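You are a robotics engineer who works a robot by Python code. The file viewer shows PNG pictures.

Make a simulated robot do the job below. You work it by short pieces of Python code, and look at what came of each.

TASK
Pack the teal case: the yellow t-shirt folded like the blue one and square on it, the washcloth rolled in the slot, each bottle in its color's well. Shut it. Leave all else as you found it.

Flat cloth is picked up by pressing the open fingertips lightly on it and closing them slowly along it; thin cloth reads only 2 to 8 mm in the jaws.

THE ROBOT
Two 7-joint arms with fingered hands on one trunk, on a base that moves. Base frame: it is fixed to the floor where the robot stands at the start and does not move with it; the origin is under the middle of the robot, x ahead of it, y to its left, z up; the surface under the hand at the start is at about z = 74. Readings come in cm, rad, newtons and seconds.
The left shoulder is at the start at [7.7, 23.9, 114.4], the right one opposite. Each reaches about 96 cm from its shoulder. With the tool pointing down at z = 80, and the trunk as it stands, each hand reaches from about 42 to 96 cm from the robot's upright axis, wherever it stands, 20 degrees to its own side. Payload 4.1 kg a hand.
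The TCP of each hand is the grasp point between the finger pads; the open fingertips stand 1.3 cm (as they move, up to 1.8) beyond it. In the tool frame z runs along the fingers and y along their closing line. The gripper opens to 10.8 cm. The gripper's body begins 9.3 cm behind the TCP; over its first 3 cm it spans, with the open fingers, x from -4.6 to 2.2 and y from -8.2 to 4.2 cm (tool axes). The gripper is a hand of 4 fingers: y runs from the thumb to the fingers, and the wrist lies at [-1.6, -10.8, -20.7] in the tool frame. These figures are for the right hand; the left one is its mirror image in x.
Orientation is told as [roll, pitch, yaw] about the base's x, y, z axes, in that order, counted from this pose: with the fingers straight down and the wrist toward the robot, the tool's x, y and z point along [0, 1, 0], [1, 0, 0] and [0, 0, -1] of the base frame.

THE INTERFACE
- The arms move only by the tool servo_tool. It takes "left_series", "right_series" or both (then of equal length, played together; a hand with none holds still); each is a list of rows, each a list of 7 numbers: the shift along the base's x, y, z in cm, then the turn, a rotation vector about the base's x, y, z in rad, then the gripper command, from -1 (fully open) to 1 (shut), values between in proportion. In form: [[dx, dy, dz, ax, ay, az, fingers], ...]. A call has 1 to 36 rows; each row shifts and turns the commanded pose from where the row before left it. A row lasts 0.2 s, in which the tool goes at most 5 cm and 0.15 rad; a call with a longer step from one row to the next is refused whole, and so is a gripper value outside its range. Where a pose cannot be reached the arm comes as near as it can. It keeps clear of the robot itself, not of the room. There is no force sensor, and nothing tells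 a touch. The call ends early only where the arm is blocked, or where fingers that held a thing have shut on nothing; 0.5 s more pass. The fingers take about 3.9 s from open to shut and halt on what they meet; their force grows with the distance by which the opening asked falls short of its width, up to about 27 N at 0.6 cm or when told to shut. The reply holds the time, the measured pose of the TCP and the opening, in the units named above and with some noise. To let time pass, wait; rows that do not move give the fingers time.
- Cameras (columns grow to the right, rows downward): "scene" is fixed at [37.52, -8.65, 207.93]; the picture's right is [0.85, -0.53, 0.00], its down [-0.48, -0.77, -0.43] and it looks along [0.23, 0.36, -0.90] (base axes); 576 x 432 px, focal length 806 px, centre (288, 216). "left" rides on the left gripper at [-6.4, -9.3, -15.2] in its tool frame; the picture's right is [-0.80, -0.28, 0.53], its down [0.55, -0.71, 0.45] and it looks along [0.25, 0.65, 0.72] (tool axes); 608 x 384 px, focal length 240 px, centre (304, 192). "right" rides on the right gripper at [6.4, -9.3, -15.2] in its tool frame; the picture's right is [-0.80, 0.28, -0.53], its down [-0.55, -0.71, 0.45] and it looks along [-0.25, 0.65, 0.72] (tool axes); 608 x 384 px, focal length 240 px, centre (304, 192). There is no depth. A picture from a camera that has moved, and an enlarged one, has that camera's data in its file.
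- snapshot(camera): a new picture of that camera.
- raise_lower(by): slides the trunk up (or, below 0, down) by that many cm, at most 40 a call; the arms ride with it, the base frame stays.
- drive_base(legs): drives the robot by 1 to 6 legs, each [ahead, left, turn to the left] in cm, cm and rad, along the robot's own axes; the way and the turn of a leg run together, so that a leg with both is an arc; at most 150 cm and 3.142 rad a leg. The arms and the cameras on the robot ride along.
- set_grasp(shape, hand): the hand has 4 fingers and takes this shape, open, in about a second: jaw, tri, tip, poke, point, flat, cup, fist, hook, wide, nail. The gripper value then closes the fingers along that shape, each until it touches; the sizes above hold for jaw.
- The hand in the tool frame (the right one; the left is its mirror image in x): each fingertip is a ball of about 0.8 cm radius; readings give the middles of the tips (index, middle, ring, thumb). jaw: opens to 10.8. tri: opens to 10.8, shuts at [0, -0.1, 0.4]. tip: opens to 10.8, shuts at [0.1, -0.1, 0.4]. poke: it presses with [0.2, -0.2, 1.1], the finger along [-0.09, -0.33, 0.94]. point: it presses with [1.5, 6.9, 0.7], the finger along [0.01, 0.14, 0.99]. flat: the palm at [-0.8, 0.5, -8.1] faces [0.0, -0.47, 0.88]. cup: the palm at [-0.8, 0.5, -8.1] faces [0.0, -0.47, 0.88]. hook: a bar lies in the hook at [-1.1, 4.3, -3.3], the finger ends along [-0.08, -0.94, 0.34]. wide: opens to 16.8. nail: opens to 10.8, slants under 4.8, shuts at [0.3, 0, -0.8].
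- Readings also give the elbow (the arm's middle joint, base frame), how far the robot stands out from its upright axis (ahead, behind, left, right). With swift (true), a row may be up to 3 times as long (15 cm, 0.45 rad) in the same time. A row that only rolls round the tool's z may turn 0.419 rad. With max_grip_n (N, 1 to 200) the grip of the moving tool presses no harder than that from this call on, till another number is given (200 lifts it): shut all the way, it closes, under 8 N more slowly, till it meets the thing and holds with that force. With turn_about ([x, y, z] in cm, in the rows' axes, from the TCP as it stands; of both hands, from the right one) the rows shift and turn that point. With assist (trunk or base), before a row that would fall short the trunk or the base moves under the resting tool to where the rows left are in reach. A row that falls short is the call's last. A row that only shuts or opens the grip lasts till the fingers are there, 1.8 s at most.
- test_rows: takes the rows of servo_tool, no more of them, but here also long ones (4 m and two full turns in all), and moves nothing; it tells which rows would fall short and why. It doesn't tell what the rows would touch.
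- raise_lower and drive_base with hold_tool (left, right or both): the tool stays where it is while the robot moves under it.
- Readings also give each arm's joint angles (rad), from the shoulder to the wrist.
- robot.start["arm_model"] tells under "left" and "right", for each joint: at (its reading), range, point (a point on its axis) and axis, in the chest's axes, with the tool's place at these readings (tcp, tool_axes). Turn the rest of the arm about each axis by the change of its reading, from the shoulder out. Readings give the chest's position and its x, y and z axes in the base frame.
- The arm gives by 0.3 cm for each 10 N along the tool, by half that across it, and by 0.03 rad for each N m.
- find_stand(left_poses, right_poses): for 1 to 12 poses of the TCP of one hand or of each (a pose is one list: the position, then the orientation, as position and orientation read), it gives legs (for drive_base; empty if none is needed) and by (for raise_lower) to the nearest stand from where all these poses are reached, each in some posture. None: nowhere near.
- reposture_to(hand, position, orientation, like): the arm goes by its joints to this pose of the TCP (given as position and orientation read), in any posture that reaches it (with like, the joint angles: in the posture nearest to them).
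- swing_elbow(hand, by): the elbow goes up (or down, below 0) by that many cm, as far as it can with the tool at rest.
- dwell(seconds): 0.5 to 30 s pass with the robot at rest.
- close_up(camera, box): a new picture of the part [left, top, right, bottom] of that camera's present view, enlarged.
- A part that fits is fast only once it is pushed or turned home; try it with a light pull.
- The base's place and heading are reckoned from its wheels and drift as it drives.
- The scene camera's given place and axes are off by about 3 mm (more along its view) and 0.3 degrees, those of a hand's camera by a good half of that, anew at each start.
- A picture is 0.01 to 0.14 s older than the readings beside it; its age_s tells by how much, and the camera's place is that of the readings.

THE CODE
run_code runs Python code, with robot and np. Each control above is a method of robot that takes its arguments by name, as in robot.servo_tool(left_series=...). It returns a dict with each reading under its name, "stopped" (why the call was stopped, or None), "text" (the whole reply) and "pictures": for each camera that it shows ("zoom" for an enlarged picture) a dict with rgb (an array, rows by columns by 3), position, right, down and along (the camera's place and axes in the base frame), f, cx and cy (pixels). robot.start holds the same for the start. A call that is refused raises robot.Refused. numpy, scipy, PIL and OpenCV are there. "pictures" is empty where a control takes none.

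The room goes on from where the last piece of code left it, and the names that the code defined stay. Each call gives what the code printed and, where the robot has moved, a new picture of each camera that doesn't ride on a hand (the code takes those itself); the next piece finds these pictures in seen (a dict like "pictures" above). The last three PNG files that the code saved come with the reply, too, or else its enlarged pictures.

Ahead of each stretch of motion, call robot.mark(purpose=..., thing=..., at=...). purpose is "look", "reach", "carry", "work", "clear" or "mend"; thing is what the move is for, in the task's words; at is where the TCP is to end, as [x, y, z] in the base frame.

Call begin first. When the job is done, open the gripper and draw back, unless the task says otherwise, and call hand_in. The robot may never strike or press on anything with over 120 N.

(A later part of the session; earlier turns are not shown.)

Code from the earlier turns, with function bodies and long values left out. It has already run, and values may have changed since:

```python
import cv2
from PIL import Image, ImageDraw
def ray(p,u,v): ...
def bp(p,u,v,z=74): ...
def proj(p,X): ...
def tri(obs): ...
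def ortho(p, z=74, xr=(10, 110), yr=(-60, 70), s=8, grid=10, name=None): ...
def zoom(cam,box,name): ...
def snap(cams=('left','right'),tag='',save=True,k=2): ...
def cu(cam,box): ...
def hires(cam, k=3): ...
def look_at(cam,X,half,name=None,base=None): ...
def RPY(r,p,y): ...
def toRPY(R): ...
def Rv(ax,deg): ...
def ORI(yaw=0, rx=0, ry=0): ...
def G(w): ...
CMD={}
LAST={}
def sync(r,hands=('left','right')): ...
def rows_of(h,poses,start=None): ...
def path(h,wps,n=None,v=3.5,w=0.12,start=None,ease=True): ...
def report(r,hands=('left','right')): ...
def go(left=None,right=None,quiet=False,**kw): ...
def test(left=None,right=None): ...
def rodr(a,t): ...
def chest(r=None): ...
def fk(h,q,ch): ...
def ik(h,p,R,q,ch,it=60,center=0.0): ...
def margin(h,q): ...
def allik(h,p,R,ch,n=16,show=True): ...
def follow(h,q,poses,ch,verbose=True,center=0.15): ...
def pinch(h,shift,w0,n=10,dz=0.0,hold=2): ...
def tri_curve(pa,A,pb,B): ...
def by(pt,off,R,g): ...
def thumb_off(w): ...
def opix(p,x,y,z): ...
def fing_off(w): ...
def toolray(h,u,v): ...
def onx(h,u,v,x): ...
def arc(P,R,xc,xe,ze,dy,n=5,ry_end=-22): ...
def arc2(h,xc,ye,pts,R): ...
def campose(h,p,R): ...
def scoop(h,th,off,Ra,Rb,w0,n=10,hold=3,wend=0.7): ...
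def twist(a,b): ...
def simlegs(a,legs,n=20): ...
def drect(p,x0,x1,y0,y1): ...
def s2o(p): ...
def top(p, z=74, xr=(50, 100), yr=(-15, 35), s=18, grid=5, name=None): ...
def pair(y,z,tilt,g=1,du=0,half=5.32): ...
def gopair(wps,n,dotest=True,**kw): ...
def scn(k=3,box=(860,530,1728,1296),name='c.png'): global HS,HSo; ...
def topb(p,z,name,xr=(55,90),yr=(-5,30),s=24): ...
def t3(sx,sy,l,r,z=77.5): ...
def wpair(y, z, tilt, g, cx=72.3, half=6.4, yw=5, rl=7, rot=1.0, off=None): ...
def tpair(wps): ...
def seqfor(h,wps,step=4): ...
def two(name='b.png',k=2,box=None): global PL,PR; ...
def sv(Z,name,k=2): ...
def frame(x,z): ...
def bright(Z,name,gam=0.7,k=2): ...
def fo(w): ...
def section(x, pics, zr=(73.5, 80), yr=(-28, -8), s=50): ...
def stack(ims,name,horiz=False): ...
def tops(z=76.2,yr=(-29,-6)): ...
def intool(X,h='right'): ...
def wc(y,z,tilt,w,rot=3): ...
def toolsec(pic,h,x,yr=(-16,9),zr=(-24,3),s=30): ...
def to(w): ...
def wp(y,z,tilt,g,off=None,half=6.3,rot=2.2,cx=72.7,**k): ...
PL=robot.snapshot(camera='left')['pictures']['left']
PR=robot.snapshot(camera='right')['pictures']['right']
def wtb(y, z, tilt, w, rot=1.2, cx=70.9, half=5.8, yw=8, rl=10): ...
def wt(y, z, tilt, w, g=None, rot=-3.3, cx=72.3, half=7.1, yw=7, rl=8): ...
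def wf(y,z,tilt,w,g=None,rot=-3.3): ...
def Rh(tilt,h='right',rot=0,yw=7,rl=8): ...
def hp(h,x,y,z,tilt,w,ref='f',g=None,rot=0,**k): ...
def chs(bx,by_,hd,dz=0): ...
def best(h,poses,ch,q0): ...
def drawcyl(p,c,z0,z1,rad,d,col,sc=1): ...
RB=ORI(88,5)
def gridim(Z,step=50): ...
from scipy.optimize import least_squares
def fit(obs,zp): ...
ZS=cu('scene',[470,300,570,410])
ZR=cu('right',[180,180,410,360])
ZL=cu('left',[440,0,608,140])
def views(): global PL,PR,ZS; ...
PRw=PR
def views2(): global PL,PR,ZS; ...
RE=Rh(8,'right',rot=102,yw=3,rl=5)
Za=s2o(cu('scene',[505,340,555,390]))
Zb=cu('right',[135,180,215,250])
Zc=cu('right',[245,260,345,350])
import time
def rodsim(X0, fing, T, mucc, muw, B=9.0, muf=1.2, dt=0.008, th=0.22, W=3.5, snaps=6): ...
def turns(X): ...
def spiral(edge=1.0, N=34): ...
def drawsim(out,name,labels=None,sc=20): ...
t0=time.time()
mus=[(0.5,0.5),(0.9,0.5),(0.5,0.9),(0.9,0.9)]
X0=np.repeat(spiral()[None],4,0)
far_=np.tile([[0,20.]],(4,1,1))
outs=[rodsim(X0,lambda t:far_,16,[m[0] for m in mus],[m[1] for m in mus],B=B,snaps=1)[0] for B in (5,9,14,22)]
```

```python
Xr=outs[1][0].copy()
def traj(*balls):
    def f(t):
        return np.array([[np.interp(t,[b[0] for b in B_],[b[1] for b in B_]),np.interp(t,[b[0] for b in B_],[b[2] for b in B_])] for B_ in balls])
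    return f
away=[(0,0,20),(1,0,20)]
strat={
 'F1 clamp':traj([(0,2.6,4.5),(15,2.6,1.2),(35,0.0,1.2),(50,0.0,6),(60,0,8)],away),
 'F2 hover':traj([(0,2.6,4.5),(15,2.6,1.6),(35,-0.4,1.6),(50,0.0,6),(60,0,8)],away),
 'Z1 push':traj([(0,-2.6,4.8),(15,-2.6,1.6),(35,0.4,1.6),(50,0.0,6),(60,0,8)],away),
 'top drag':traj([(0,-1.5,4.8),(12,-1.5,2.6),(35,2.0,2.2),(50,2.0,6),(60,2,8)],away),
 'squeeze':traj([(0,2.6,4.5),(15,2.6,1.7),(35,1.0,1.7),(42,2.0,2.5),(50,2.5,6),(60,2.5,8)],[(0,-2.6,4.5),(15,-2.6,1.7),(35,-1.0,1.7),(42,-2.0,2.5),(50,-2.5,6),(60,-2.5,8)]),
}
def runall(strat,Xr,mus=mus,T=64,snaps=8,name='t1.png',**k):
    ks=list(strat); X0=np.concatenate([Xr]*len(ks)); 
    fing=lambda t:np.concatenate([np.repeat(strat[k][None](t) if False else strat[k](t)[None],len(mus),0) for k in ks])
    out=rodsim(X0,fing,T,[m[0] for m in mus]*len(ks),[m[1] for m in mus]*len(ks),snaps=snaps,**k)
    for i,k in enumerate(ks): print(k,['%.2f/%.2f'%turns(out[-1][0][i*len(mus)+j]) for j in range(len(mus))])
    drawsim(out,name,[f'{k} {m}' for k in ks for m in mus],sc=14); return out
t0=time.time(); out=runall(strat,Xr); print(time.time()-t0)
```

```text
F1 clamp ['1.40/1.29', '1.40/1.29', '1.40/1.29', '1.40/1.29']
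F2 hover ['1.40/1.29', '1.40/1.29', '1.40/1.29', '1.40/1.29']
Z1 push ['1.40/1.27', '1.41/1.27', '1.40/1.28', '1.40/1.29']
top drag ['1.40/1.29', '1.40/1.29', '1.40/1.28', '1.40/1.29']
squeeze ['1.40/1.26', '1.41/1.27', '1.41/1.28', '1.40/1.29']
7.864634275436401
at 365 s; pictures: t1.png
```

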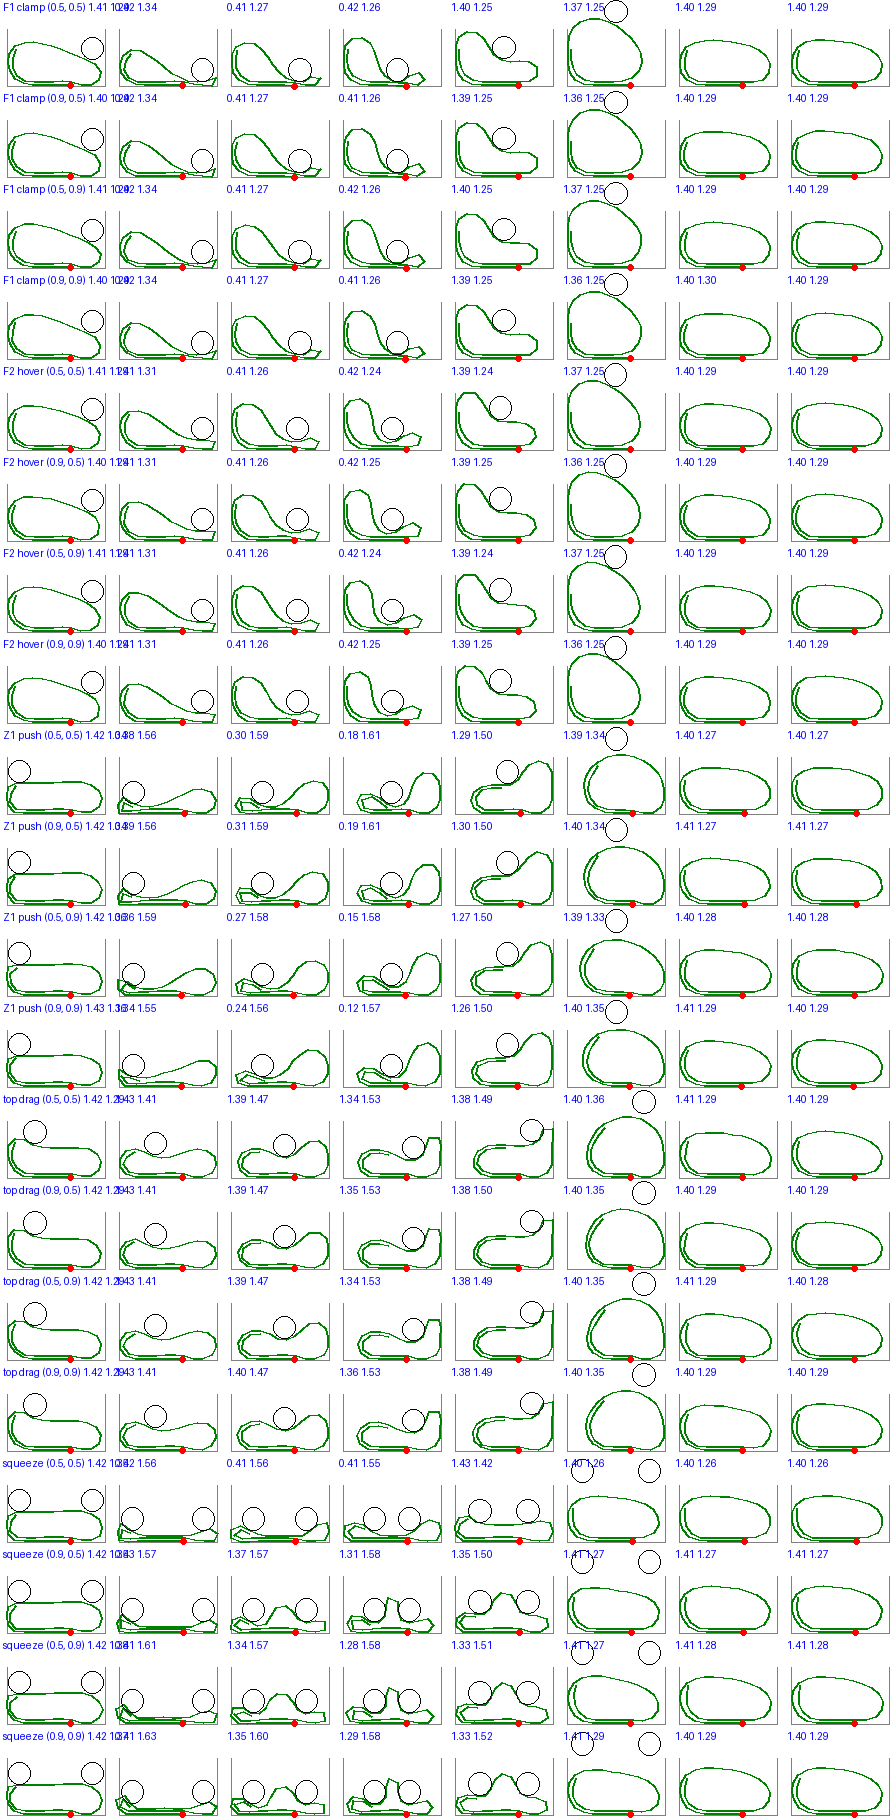

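```python
PRn=hires('right',2); PLn=hires('left',3); HS=hires('scene',3); HSo=s2o(HS)
def ringfit(p,c0,z,col,ret=False):
    s=40; half=3.2
    im=np.array(top(p,z,(c0[0]-half,c0[0]+half),(c0[1]-half,c0[1]+half),s=s,grid=0)); hsv=cv2.cvtColor(cv2.GaussianBlur(im,(0,0),1.0),cv2.COLOR_RGB2HSV).astype(float)
    Hh,Ss,Vv=hsv[...,0]*2,hsv[...,1]/255,hsv[...,2]/255; R_,G_,B_=[cv2.GaussianBlur(im,(0,0),1.0)[...,i].astype(float) for i in range(3)]; tot=R_+G_+B_+1
    sc={'orange':(R_-B_)/tot,'pink':(R_-G_)/tot*2+(B_-G_)/tot,'blue':(B_-R_)/tot}[col]
    c=np.array([half*s,half*s]); 
    for it in range(3):
        ins=[];outs_=[]
        for a in np.linspace(0,2*np.pi,72,endpoint=False):
            rr=np.arange(1.0,2.9,0.02); P=c+np.outer(rr*s,[np.cos(a),np.sin(a)]); v=cv2.remap(sc.astype(np.float32),P[:,0].astype(np.float32)[None]-.5,P[:,1].astype(np.float32)[None]-.5,cv2.INTER_LINEAR)[0]
            b=np.median(v[:15]); k=v.argmax()
            if v[k]-b<0.07: continue
            m=v>(v[k]+b)/2; i0=k; i1=k
            while i0>0 and m[i0-1]: i0-=1
            while i1<len(v)-1 and m[i1+1]: i1+=1
            if 0.35<rr[i1]-rr[i0]<0.8: ins.append(P[i0]); outs_.append(P[i1])
        if len(ins)<15: return None
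        ins=np.array(ins);outs_=np.array(outs_)
        f=least_squares(lambda x:np.r_[np.linalg.norm(ins-x[:2],axis=1)-x[2],np.linalg.norm(outs_-x[:2],axis=1)-x[3]],np.r_[c,1.7*s,2.3*s],loss='soft_l1'); c=f.x[:2]
    return np.round([c0[0]-half+c[0]/s,c0[1]+half-c[1]/s,f.x[2]/s,f.x[3]/s,len(ins)],2)
WL={'pink':(92.4,5.8),'orange':(92,13.7),'blue':(91.4,21.6)}
for col,c0 in WL.items():
    for z in (77.4,77.9):
        print(col,z,'Rw',ringfit(PRw,c0,z,col),'Rn',ringfit(PRn,c0,z,col),'L',ringfit(PLn,c0,z,col),'S',ringfit(HSo,c0,z,col))
print(PRw['position'],PRn['position'],PLn['position'])
```

```text
pink 77.4 Rw [92.24  5.7   1.75  2.29 69.  ] Rn [92.27  5.75  1.77  2.3  67.  ] L None S [92.66  5.81  1.72  2.29 66.  ]
pink 77.9 Rw [92.35  5.8   1.72  2.24 69.  ] Rn [92.39  5.85  1.73  2.25 67.  ] L None S [92.44  5.76  1.71  2.27 67.  ]
orange 77.4 Rw [91.79 13.74  1.81  2.25 66.  ] Rn [91.79 13.79  1.8   2.27 66.  ] L [92.47 14.    1.75  2.26 35.  ] S [92.17 13.8   1.81  2.28 19.  ]
orange 77.9 Rw [91.91 13.69  1.77  2.21 66.  ] Rn [91.93 13.71  1.76  2.22 65.  ] L [92.04 13.57  1.73  2.22 35.  ] S [91.94 13.72  1.81  2.28 19.  ]
blue 77.4 Rw [91.33 21.76  1.76  2.28 49.  ] Rn [91.29 21.8   1.76  2.26 33.  ] L [92.03 22.01  1.7   2.26 45.  ] S [91.76 21.93  1.6   2.23 26.  ]
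blue 77.9 Rw [91.45 21.56  1.73  2.23 49.  ] Rn [91.44 21.55  1.72  2.21 33.  ] L [91.62 21.45  1.67  2.23 45.  ] S [91.54 21.82  1.59  2.22 26.  ]
[ 98.08  11.15 104.25] [ 98.01  10.1  100.78] [ 64.25 -15.19 110.61]
at 365 s; pictures: 1219_zoom.png, 1220_zoom.png, 1221_zoom.png
```

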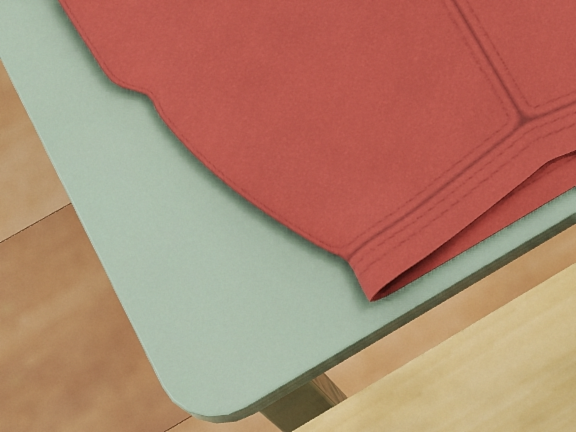

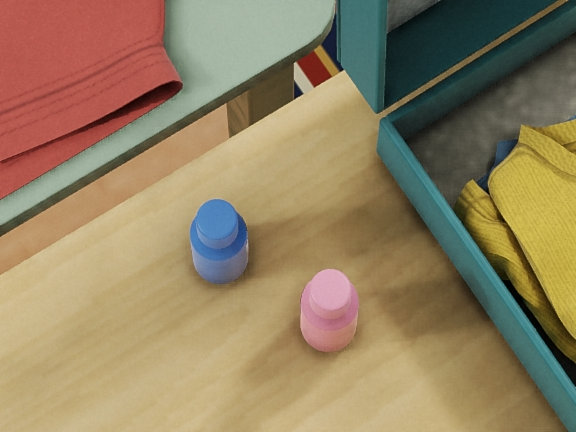

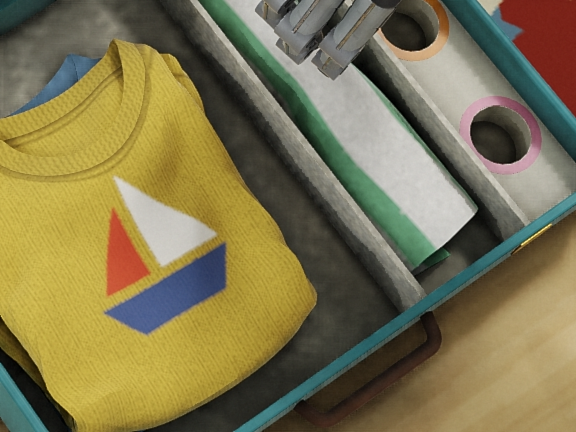

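```python
WL={'pink':np.array([92.38,5.82]),'orange':np.array([91.93,13.69]),'blue':np.array([91.47,21.54])}
pL=np.array([91.97,13.55,87.6]); RP=Rh(0,'right',rot=55,yw=3,rl=3)
robot.mark(purpose='carry',thing='orange bottle',at=[91.95,13.6,82.2])
Rr=path('right',[((94,11,92.5),Rh(5,'right',rot=85,yw=3,rl=3),G(4.5)),((108,12,90),RP,G(5.5))],n=13)
L=path('left',[((76,5,95.5),Rv('z',3)@RB,1.0),((90.8,13.1,92),RB,1.0),(pL,RB,1.0)],n=19)
t=test(L,Rr)
Rr2=Rr+[Rr[-1]]*6
print([round(float(np.linalg.norm(a[0]-b[0])),1) for a,b in zip(L,Rr2)])
if 'every row' in t['text']:
    r=go(L,Rr); two()
```

```text
every row is in reach
left fingertips at the last pose, as now bent (base frame): [[93.0, 15.2, 87.1], [91.1, 15.2, 87.1], [89.3, 14.8, 87.4], [92.0, 12.0, 86.9]]
right fingertips at the last pose, as now bent (base frame): [[105.2, 13.1, 89.4], [106.1, 14.5, 89.3], [107.1, 16.2, 89.6], [110.6, 10.9, 89.4]]
[35.0, 33.8, 32.6, 31.5, 30.7, 30.0, 29.3, 28.6, 27.9, 27.2, 26.0, 24.6, 23.1, 20.7, 18.8, 17.6, 16.8, 16.4, 16.3]
left pos [92.02 13.79 87.38] err [ 0.05  0.24 -0.22] roterr [-0.001 -0.    -0.002] w 1.49 elbow [63.6, -19.0, 102.5]
   q [1.26, 0.03, -1.157, 1.232, 0.49, -1.316, 1.187]
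   tips tool [[-1.04, 1.44, 0.4], [1.02, 1.24, 0.52], [2.8, 0.89, 0.18], [0.07, -1.79, 0.27]]
   tips base [[93.11, 15.22, 87.1], [91.05, 15.11, 86.97], [89.25, 14.79, 87.29], [91.88, 12.03, 86.96]]
right pos [108.06  12.26  89.78] err [ 0.06  0.26 -0.22] roterr [-0.003  0.002  0.002] w 5.4 elbow [135.1, -20.7, 103.6]
   q [0.646, 1.119, -0.433, 1.751, 1.501, -1.208, -0.234]
   tips tool [[0.97, 3.55, 0.42], [-0.95, 3.55, 0.32], [-2.83, 3.48, 0.03], [-0.25, -3.44, 0.3]]
   tips base [[104.52, 13.29, 89.43], [105.54, 14.93, 89.42], [106.6, 16.5, 89.6], [111.1, 10.64, 89.46]]
t 370.3 stopped None chest [86.16, -59.19, 114.35]
at 370 s; pictures: scene, l.png, r.png
```

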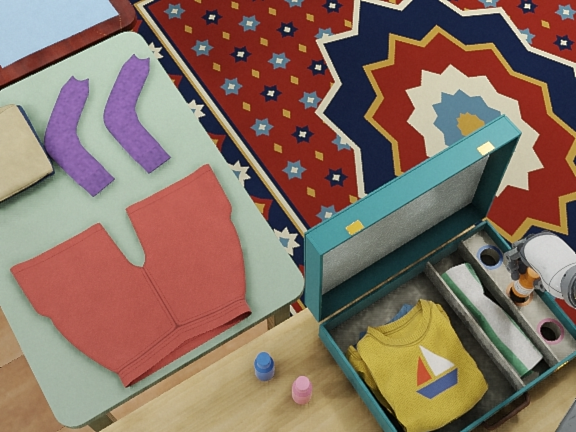

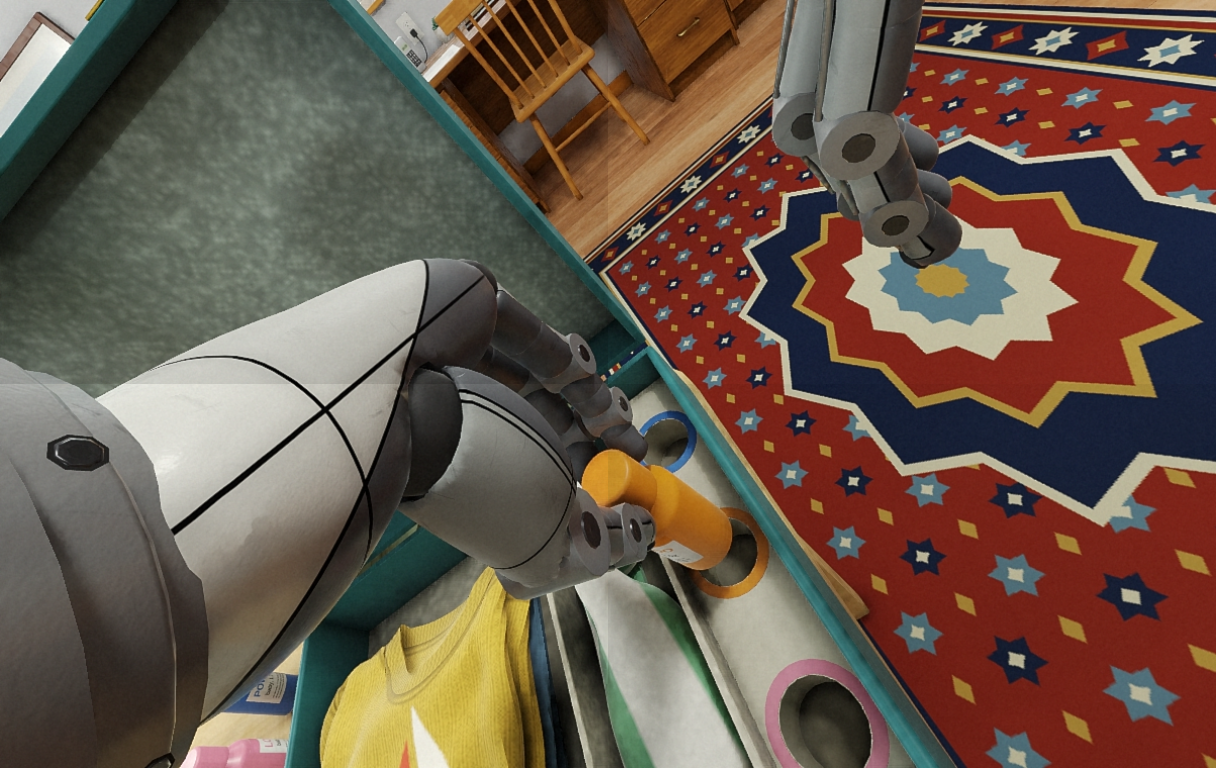

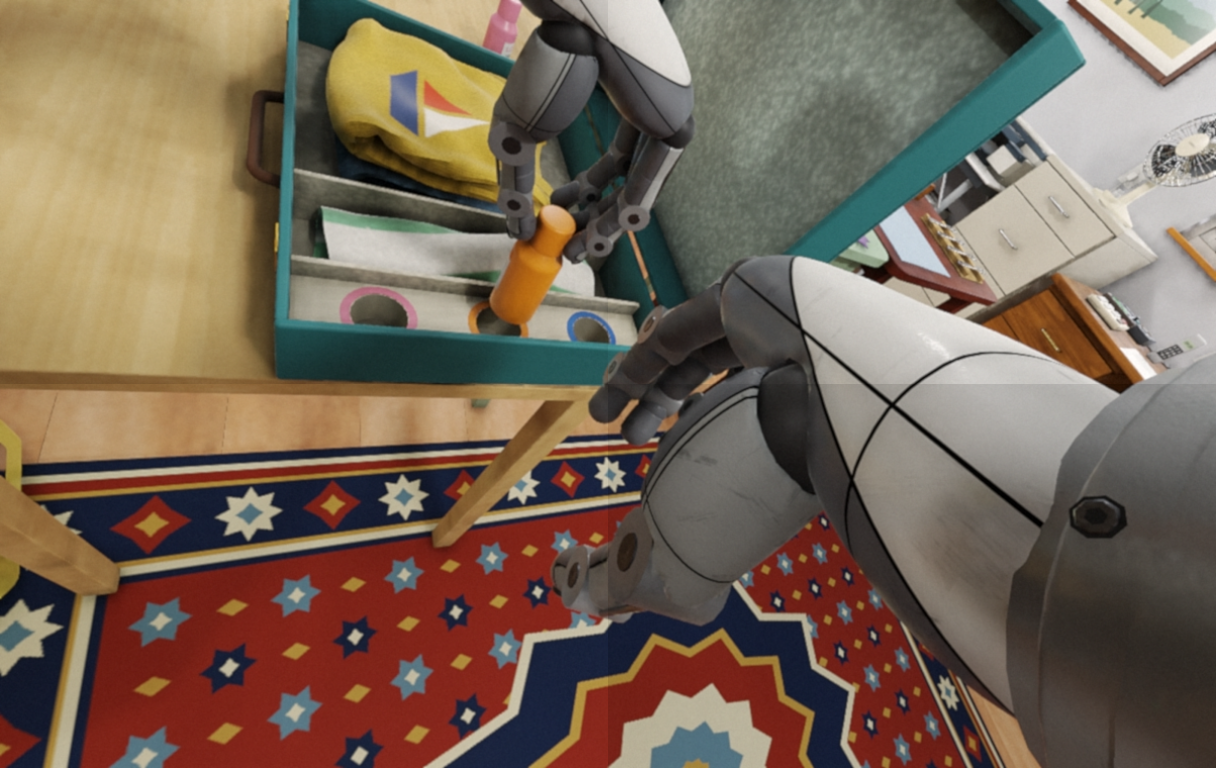

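```python
def chk(col,zb=None,half=(48,44),c=None,name='t1.png'):
    global ZL,ZR
    w=WL[col] if c is None else c; r=LAST['r']; zb=zb or r['left_position'][2]-7.57
    X=np.r_[w,zb+2.5]; ZL=look_at('left',X,half[0]+10); ZR=look_at('right',X,half[1]+10); ims=[]
    for Z in (ZL,ZR):
        im=Image.fromarray(Z['rgb']).resize((912,576),Image.LANCZOS); d=ImageDraw.Draw(im)
        drawcyl(Z,w,zb+0.2,zb+5.6,1.56,d,(0,255,0),1.5); drawcyl(Z,w,zb+6.5,zb+8.4,1.08,d,(0,255,255),1.5)
        if c is None: drawcyl(Z,w,77.9,77.9,1.72,d,(255,255,255),1.5); drawcyl(Z,w,77.9,77.9,2.23,d,(255,255,255),1.5)
        ims.append(im)
    stack(ims,name,True)
chk('orange')
print(ringfit(ZL,WL['orange'],77.9,'orange'),ringfit(PL,WL['pink'],77.9,'pink'),ringfit(PL,WL['blue'],77.9,'blue'))
Z=cu('right',[135,80,205,145]); bright(Z,'t2.png',0.6)
```

```text
[92.39 13.59  1.75  2.25 43.  ] [92.85  5.69  1.74  2.26 52.  ] [91.97 21.49  1.7   2.24 38.  ]
at 370 s; pictures: t1.png, t2.png
```

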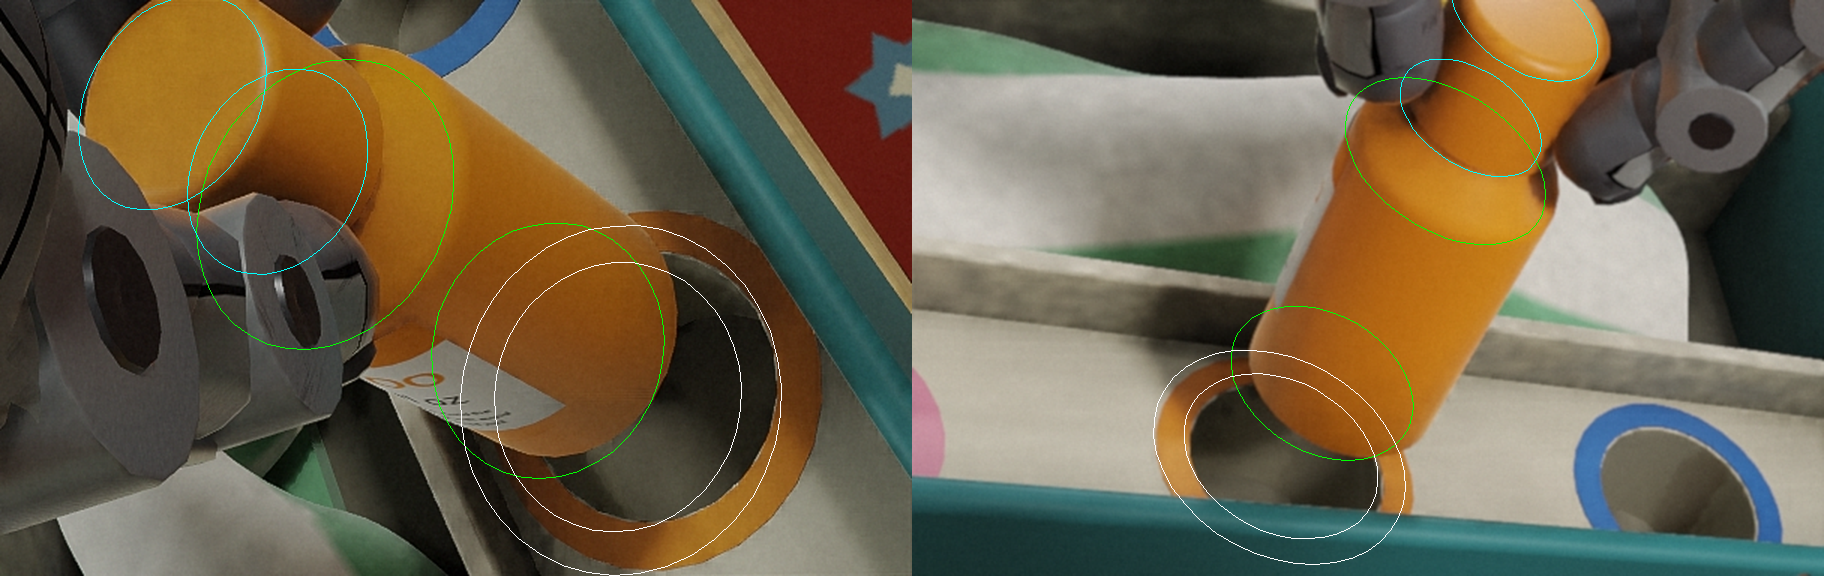

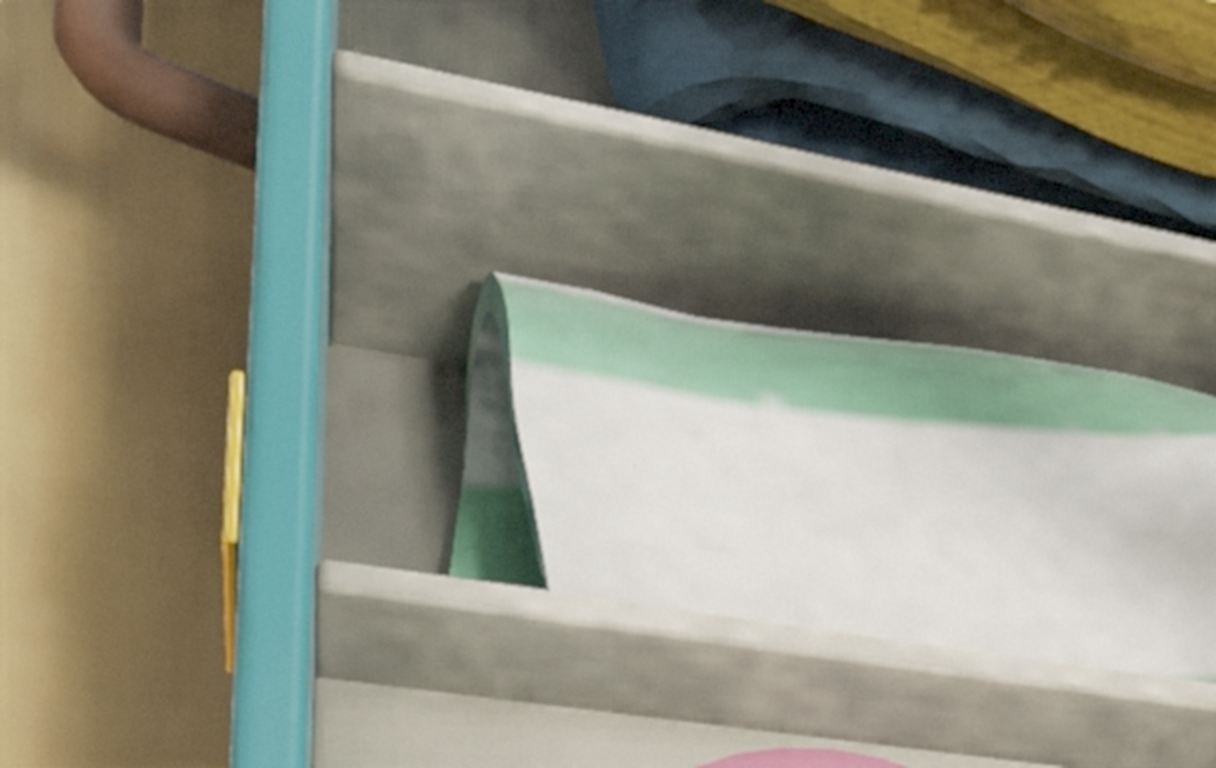

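```python
ZRw=cu('right',[160,130,320,190])
for z in (77.5,77.9,78.3):
    print(z,[ (c,ringfit(ZRw,WL[c]+[0.3,0],z,c),ringfit(PL,WL[c]+[0.3,0],z,c)) for c in WL])
def circfit(Z,pts,z,rad,sc=1.5):
    P=np.array([bp(Z,u/sc,v/sc,z)[:2] for u,v in pts]); f=least_squares(lambda c:np.linalg.norm(P-c,axis=1)-rad,P.mean(0)+[-0.5,0.5]); return np.round(f.x,2),np.round(f.fun,2)
for z in (79.8,80.0,80.2):
    print(z,circfit(ZL,[(660,258),(676,300),(668,380),(625,438),(565,457),(520,447)],z,1.5),circfit(ZR,[(1251-912,350),(1262-912,400),(1310-912,443),(1370-912,459),(1410-912,450)],z,1.5))
print(LAST['r']['chest axes'],LAST['r']['robot x, y, heading'])
```

```text
77.5 [('pink', array([92.29,  5.91,  1.75,  2.3 , 46.  ]), array([92.76,  5.73,  1.77,  2.3 , 52.  ])), ('orange', array([91.8 , 13.94,  1.77,  2.26, 27.  ]), array([92.29, 13.77,  1.78,  2.28, 39.  ])), ('blue', array([91.34, 21.95,  1.76,  2.27, 45.  ]), array([91.87, 21.8 ,  1.73,  2.28, 38.  ]))]
77.9 [('pink', array([92.59,  5.86,  1.73,  2.26, 46.  ]), array([92.85,  5.69,  1.74,  2.26, 52.  ])), ('orange', array([92.1 , 13.77,  1.74,  2.23, 27.  ]), array([92.39, 13.6 ,  1.75,  2.25, 37.  ])), ('blue', array([91.64, 21.67,  1.74,  2.24, 45.  ]), array([91.97, 21.49,  1.7 ,  2.24, 38.  ]))]
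78.3 [('pink', array([92.89,  5.81,  1.7 ,  2.23, 46.  ]), array([92.93,  5.64,  1.71,  2.23, 52.  ])), ('orange', array([92.4 , 13.61,  1.71,  2.19, 27.  ]), array([92.48, 13.42,  1.72,  2.21, 37.  ])), ('blue', array([91.96, 21.39,  1.72,  2.21, 46.  ]), array([92.07, 21.18,  1.67,  2.2 , 38.  ]))]
79.8 (array([92.2 , 13.82]), array([ 0.01, -0.01, -0.01,  0.02,  0.  , -0.01])) (array([91.77, 14.07]), array([ 0.06,  0.01, -0.04, -0.01,  0.08]))
80.0 (array([92.24, 13.74]), array([ 0.  , -0.01, -0.01,  0.02,  0.  , -0.02])) (array([91.92, 13.99]), array([ 0.05,  0.01, -0.03, -0.01,  0.07]))
80.2 (array([92.29, 13.66]), array([-0.  , -0.02, -0.01,  0.03, -0.  , -0.03])) (array([92.07, 13.91]), array([ 0.04,  0.01, -0.03, -0.01,  0.06]))
[[-0.2137, 0.9769, 0.0022], [-0.9769, -0.2137, -0.0043], [-0.0038, -0.0031, 1.0]] [86.67, -58.88, 1.784]
at 370 s; pictures: 1240_zoom.png
```

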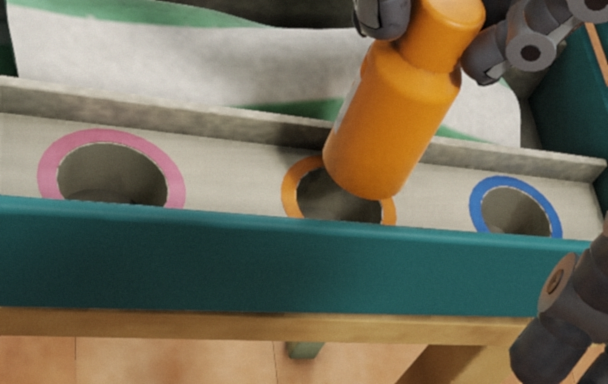

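```python
p1=CMD['left'][0]+[0.17,-0.18,0]
L=path('left',[(np.r_[p1[:2],86.3],RB,1.0),(np.r_[p1[:2]+[0.04,0],83.2],RB,1.0)],v=0.8)
r=go(left=L)
for k in WL: WL[k]=WL[k]+[0.47,-0.09]
chk('orange')
```

```text
left pos [92.25 13.67 83.01] err [ 0.07  0.3  -0.19] roterr [-0.001 -0.    -0.002] w 1.49 elbow [64.2, -19.9, 100.2]
   q [1.204, 0.002, -1.196, 1.175, 0.438, -1.25, 1.203]
   tips tool [[-0.89, 1.46, 0.35], [0.91, 1.23, 0.39], [2.8, 0.89, 0.18], [0.07, -1.79, 0.27]]
   tips base [[93.19, 15.12, 82.78], [91.39, 14.96, 82.73], [89.48, 14.67, 82.92], [92.11, 11.91, 82.59]]
t 372.4 stopped None chest [86.17, -59.19, 114.35]
at 372 s; pictures: scene, t1.png
```

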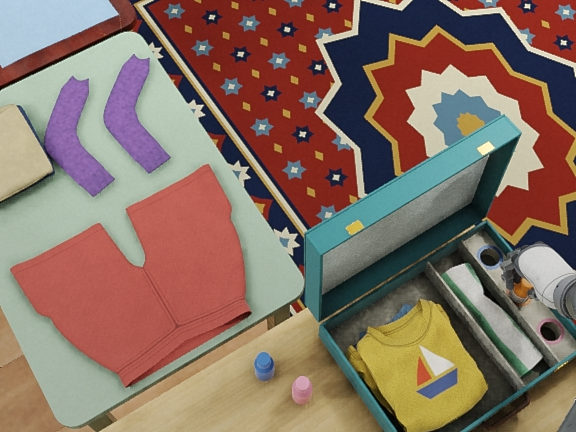

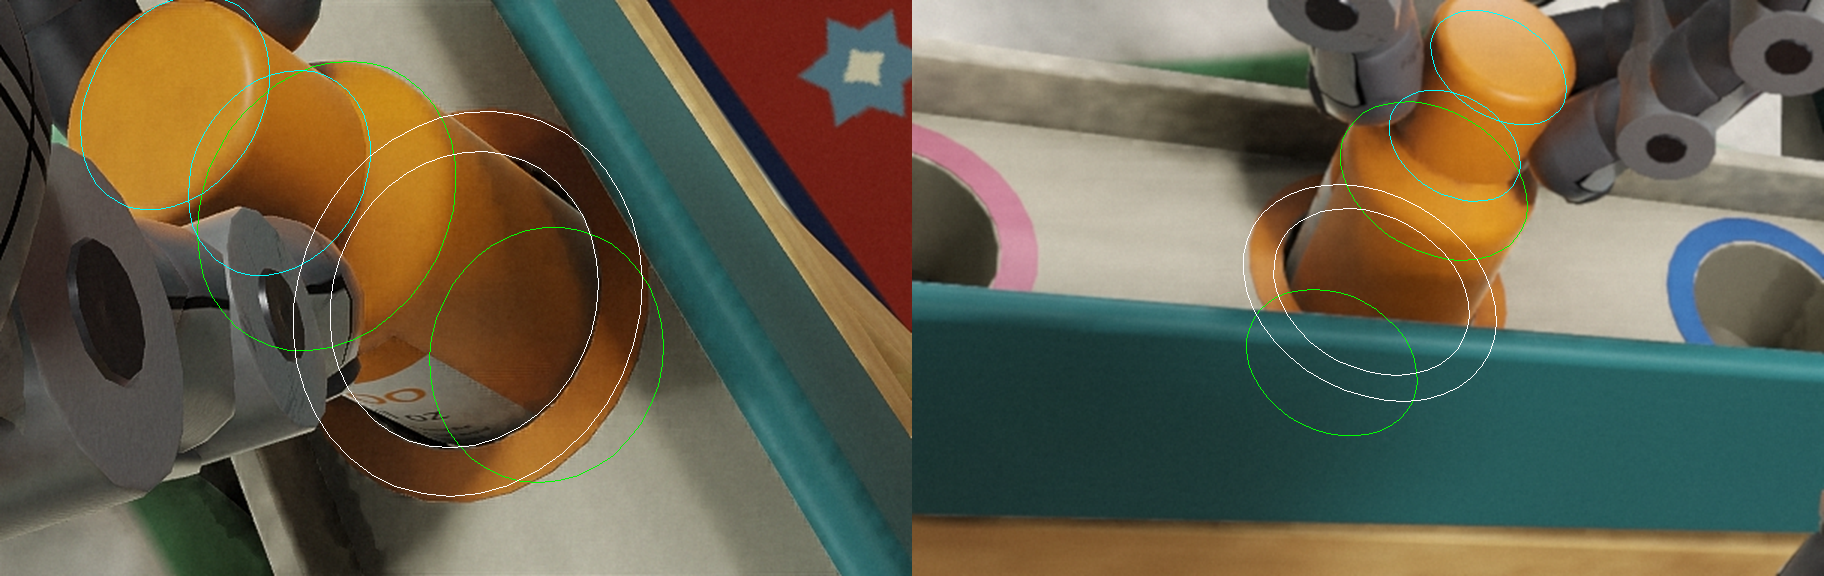

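```python
p=CMD['left'][0]+[0.03,0,-0.55]
r=go(left=path('left',[(p,RB,1.0)],n=2)+[(p,RB,G(3.0))],quiet=True)
RK=Rv('z',17)@RB
robot.mark(purpose='clear',thing='orange bottle',at=[92,13.4,87])
ph=np.array([51.8,17.6,87.0])
L=path('left',[(p+[0,0,4.5],RB,G(3.6)),((86,13.8,89.5),Rv('z',2)@RB,G(4)),((60,17,89.5),Rv('z',14)@RB,G(4)),(ph,RK,G(4))],v=3.8)
test(left=L)
go(left=L[:4],quiet=True) if False else None
robot.mark(purpose='reach',thing='pink bottle',at=[51.8,17.6,81.7])
r=go(left=L)
two()
```

```text
every row is in reach
left fingertips at the last pose, as now bent (base frame): [[52.2, 20.3, 86.6], [50.5, 19.9, 86.6], [48.6, 19.3, 86.9], [52.4, 15.5, 86.3]]
left pos [51.9  17.89 86.81] err [ 0.1   0.29 -0.19] roterr [-0.001 -0.001  0.   ] w 3.92 elbow [41.3, -25.6, 101.9]
   q [1.051, 0.604, -0.951, 1.37, 0.576, -1.201, 0.997]
   tips tool [[-0.83, 2.84, 0.39], [0.9, 2.64, 0.54], [2.78, 2.82, -0.02], [0.21, -2.75, 0.33]]
   tips base [[51.96, 20.87, 86.66], [50.34, 20.24, 86.5], [48.49, 19.88, 87.08], [52.4, 15.22, 86.25]]
t 377.7 stopped None chest [86.01, -59.18, 114.45]
at 378 s; pictures: scene, l.png, r.png
```

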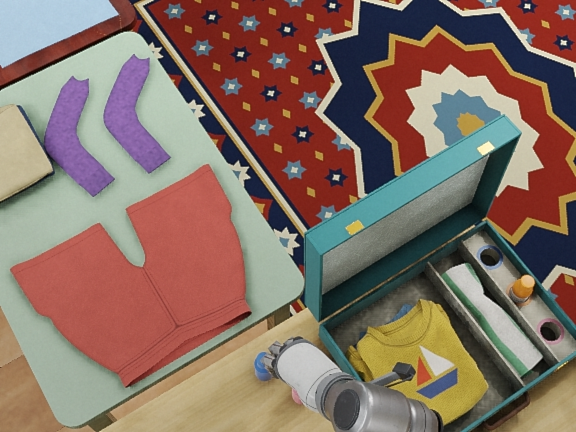

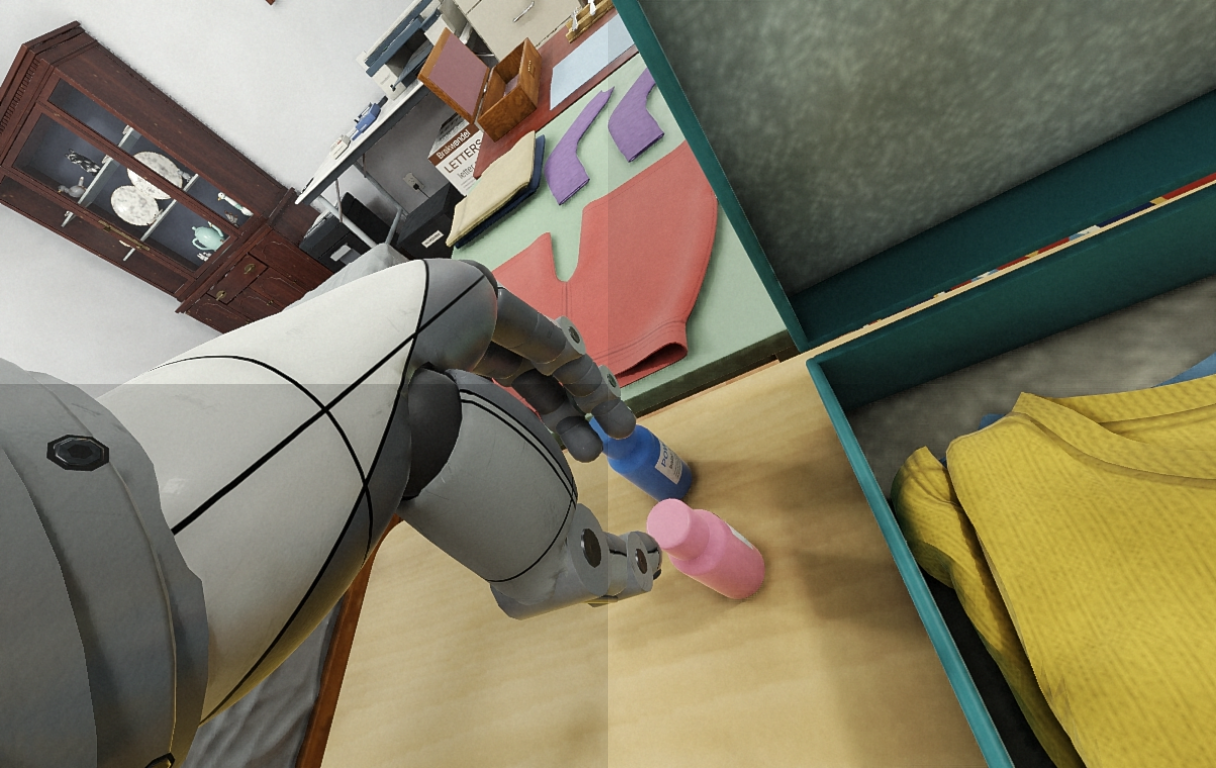

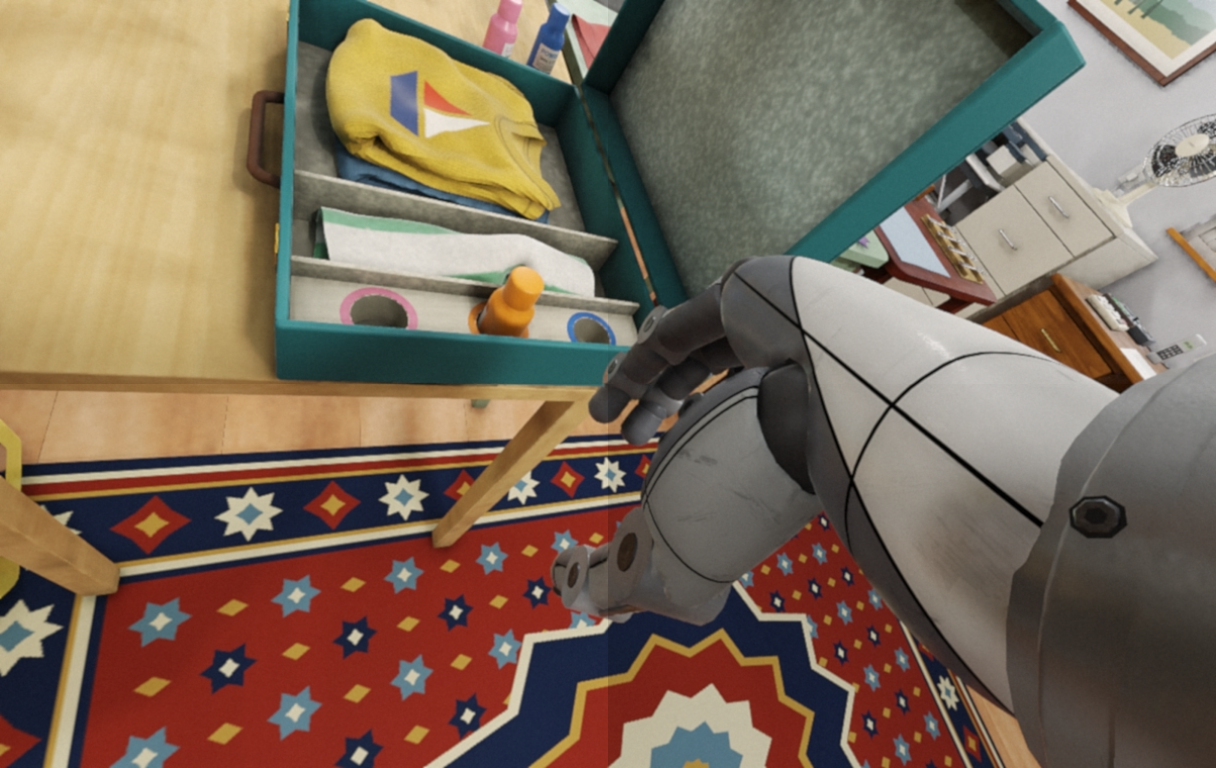

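```python
ZL=cu('left',[285,200,405,310]); 
im=Image.fromarray(ZL['rgb']).resize((1216,768),Image.LANCZOS); d=ImageDraw.Draw(im)
for c in ((51.8,17.9),(48.3,24.35)):
    drawcyl(ZL,c,74.25,79.7,1.55,d,(255,255,0),2); drawcyl(ZL,c,80.5,82.45,1.08,d,(0,255,0),2)
im.save('t1.png')
```

```text
at 378 s; pictures: t1.png
```

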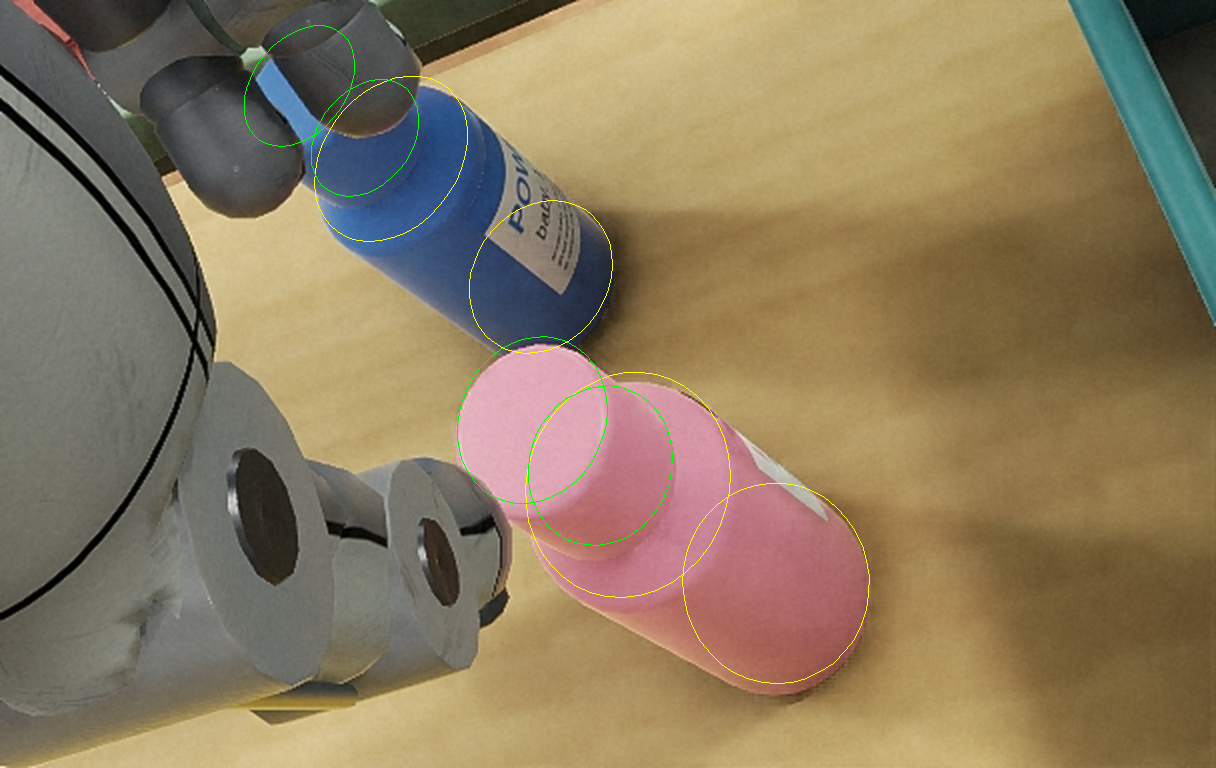

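```python
pg=np.array([51.69,17.40,81.85])
go(left=path('left',[(pg,RK,G(3.3))],v=2.0),quiet=True)
r=go(left=[(pg,RK,1.0)],max_grip_n=12)
gz=r['left_position'][2]-74.0; print('grip height',gz)
ZL=cu('left',[275,195,395,305]); sv(ZL,'t1.png')
```

```text
left pos [51.81 17.7  81.62] err [ 0.12  0.3  -0.23] roterr [-0.     0.001  0.001] w 1.66 elbow [41.8, -26.3, 99.5]
   q [1.0, 0.578, -0.99, 1.318, 0.522, -1.115, 1.023]
   tips tool [[-0.91, 1.42, 0.37], [0.9, 1.37, 0.36], [2.79, 0.96, -0.08], [0.03, -1.87, 0.39]]
   tips base [[52.31, 19.33, 81.37], [50.58, 18.81, 81.38], [48.87, 17.89, 81.79], [52.25, 15.93, 81.07]]
t 380.8 stopped None chest [86.03, -59.18, 114.27]
grip height 7.6200000000000045
at 381 s; pictures: scene, t1.png
```

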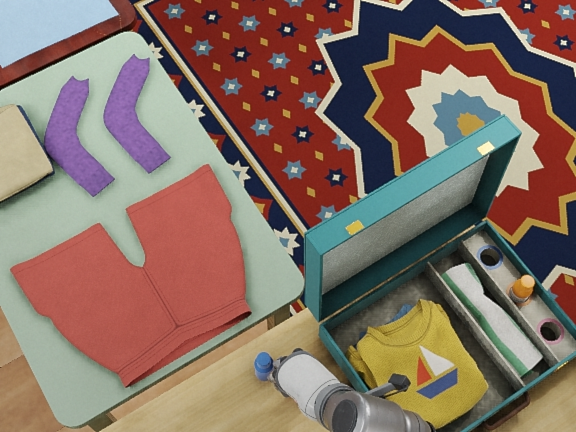

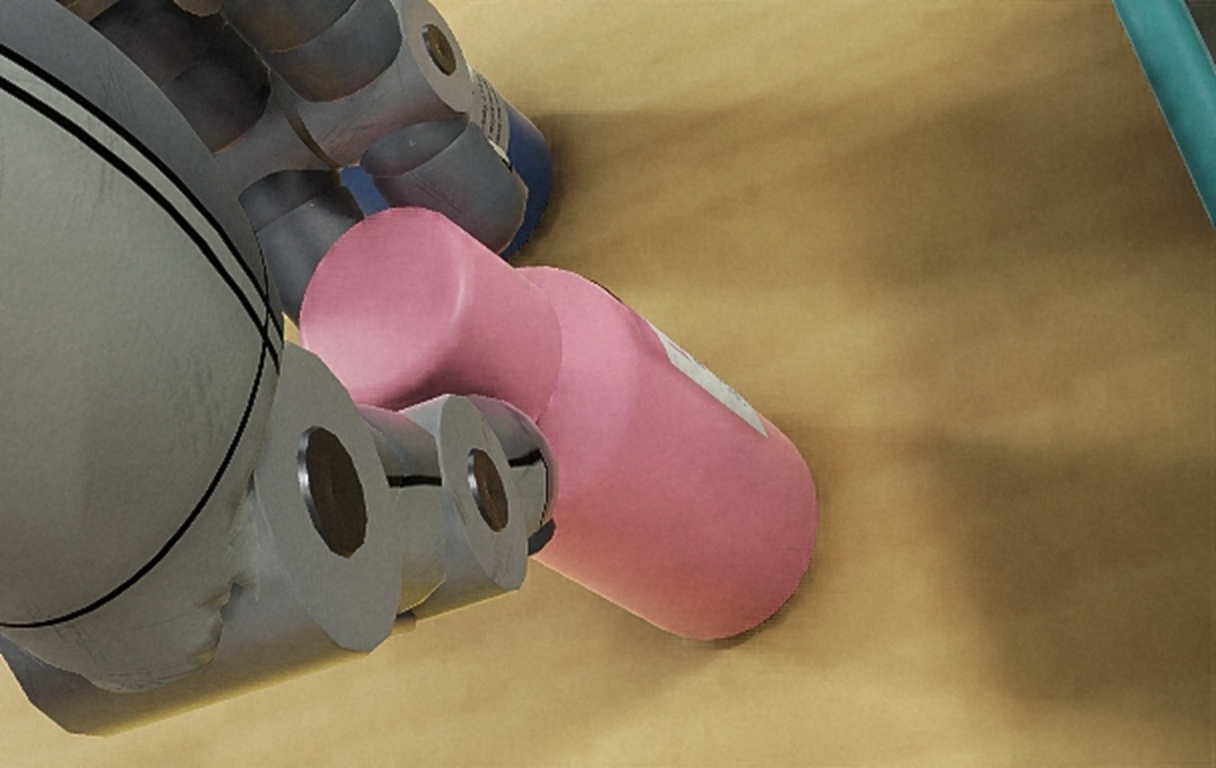

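```python
robot.mark(purpose='carry',thing='pink bottle',at=[92.7,5.8,82.4])
pL=np.array([92.62,5.50,87.3])
L=path('left',[(pg+[0.6,-0.3,6.5],RK,1.0),((60,15,91.8),Rv('z',14)@RB,1.0),((88,6.6,91),Rv('z',1)@RB,1.0),((92.4,5.55,89.3),RB,1.0),(pL,RB,1.0)],v=3.5)
t=test(left=L)
if 'every row' in t['text']:
    r=go(left=L); chk('pink'); print(ringfit(ZL,WL['pink'],77.9,'pink'),ringfit(ZR,WL['pink'],77.9,'pink'),WL['pink'])
```

```text
every row is in reach
left fingertips at the last pose, as now bent (base frame): [[93.7, 7.1, 86.8], [91.9, 7.2, 86.8], [90.0, 6.7, 87.2], [92.7, 4.0, 86.7]]
left pos [92.76  5.79 87.15] err [ 0.14  0.29 -0.15] roterr [0.002 0.002 0.005] w 1.4 elbow [60.9, -20.1, 99.5]
   q [1.169, 0.082, -1.192, 1.555, 0.41, -1.527, 1.318]
   tips tool [[-0.91, 1.42, 0.37], [0.9, 1.37, 0.36], [2.79, 0.96, -0.08], [0.02, -1.73, 0.3]]
   tips base [[93.71, 7.21, 86.9], [91.9, 7.21, 86.92], [90.0, 6.82, 87.33], [92.69, 4.09, 86.7]]
t 385.1 stopped None chest [86.17, -59.21, 114.29]
[92.85  5.58  1.74  2.23 40.  ] [93.11  5.84  1.82  2.48 32.  ] [92.85  5.73]
at 385 s; pictures: scene, t1.png
```

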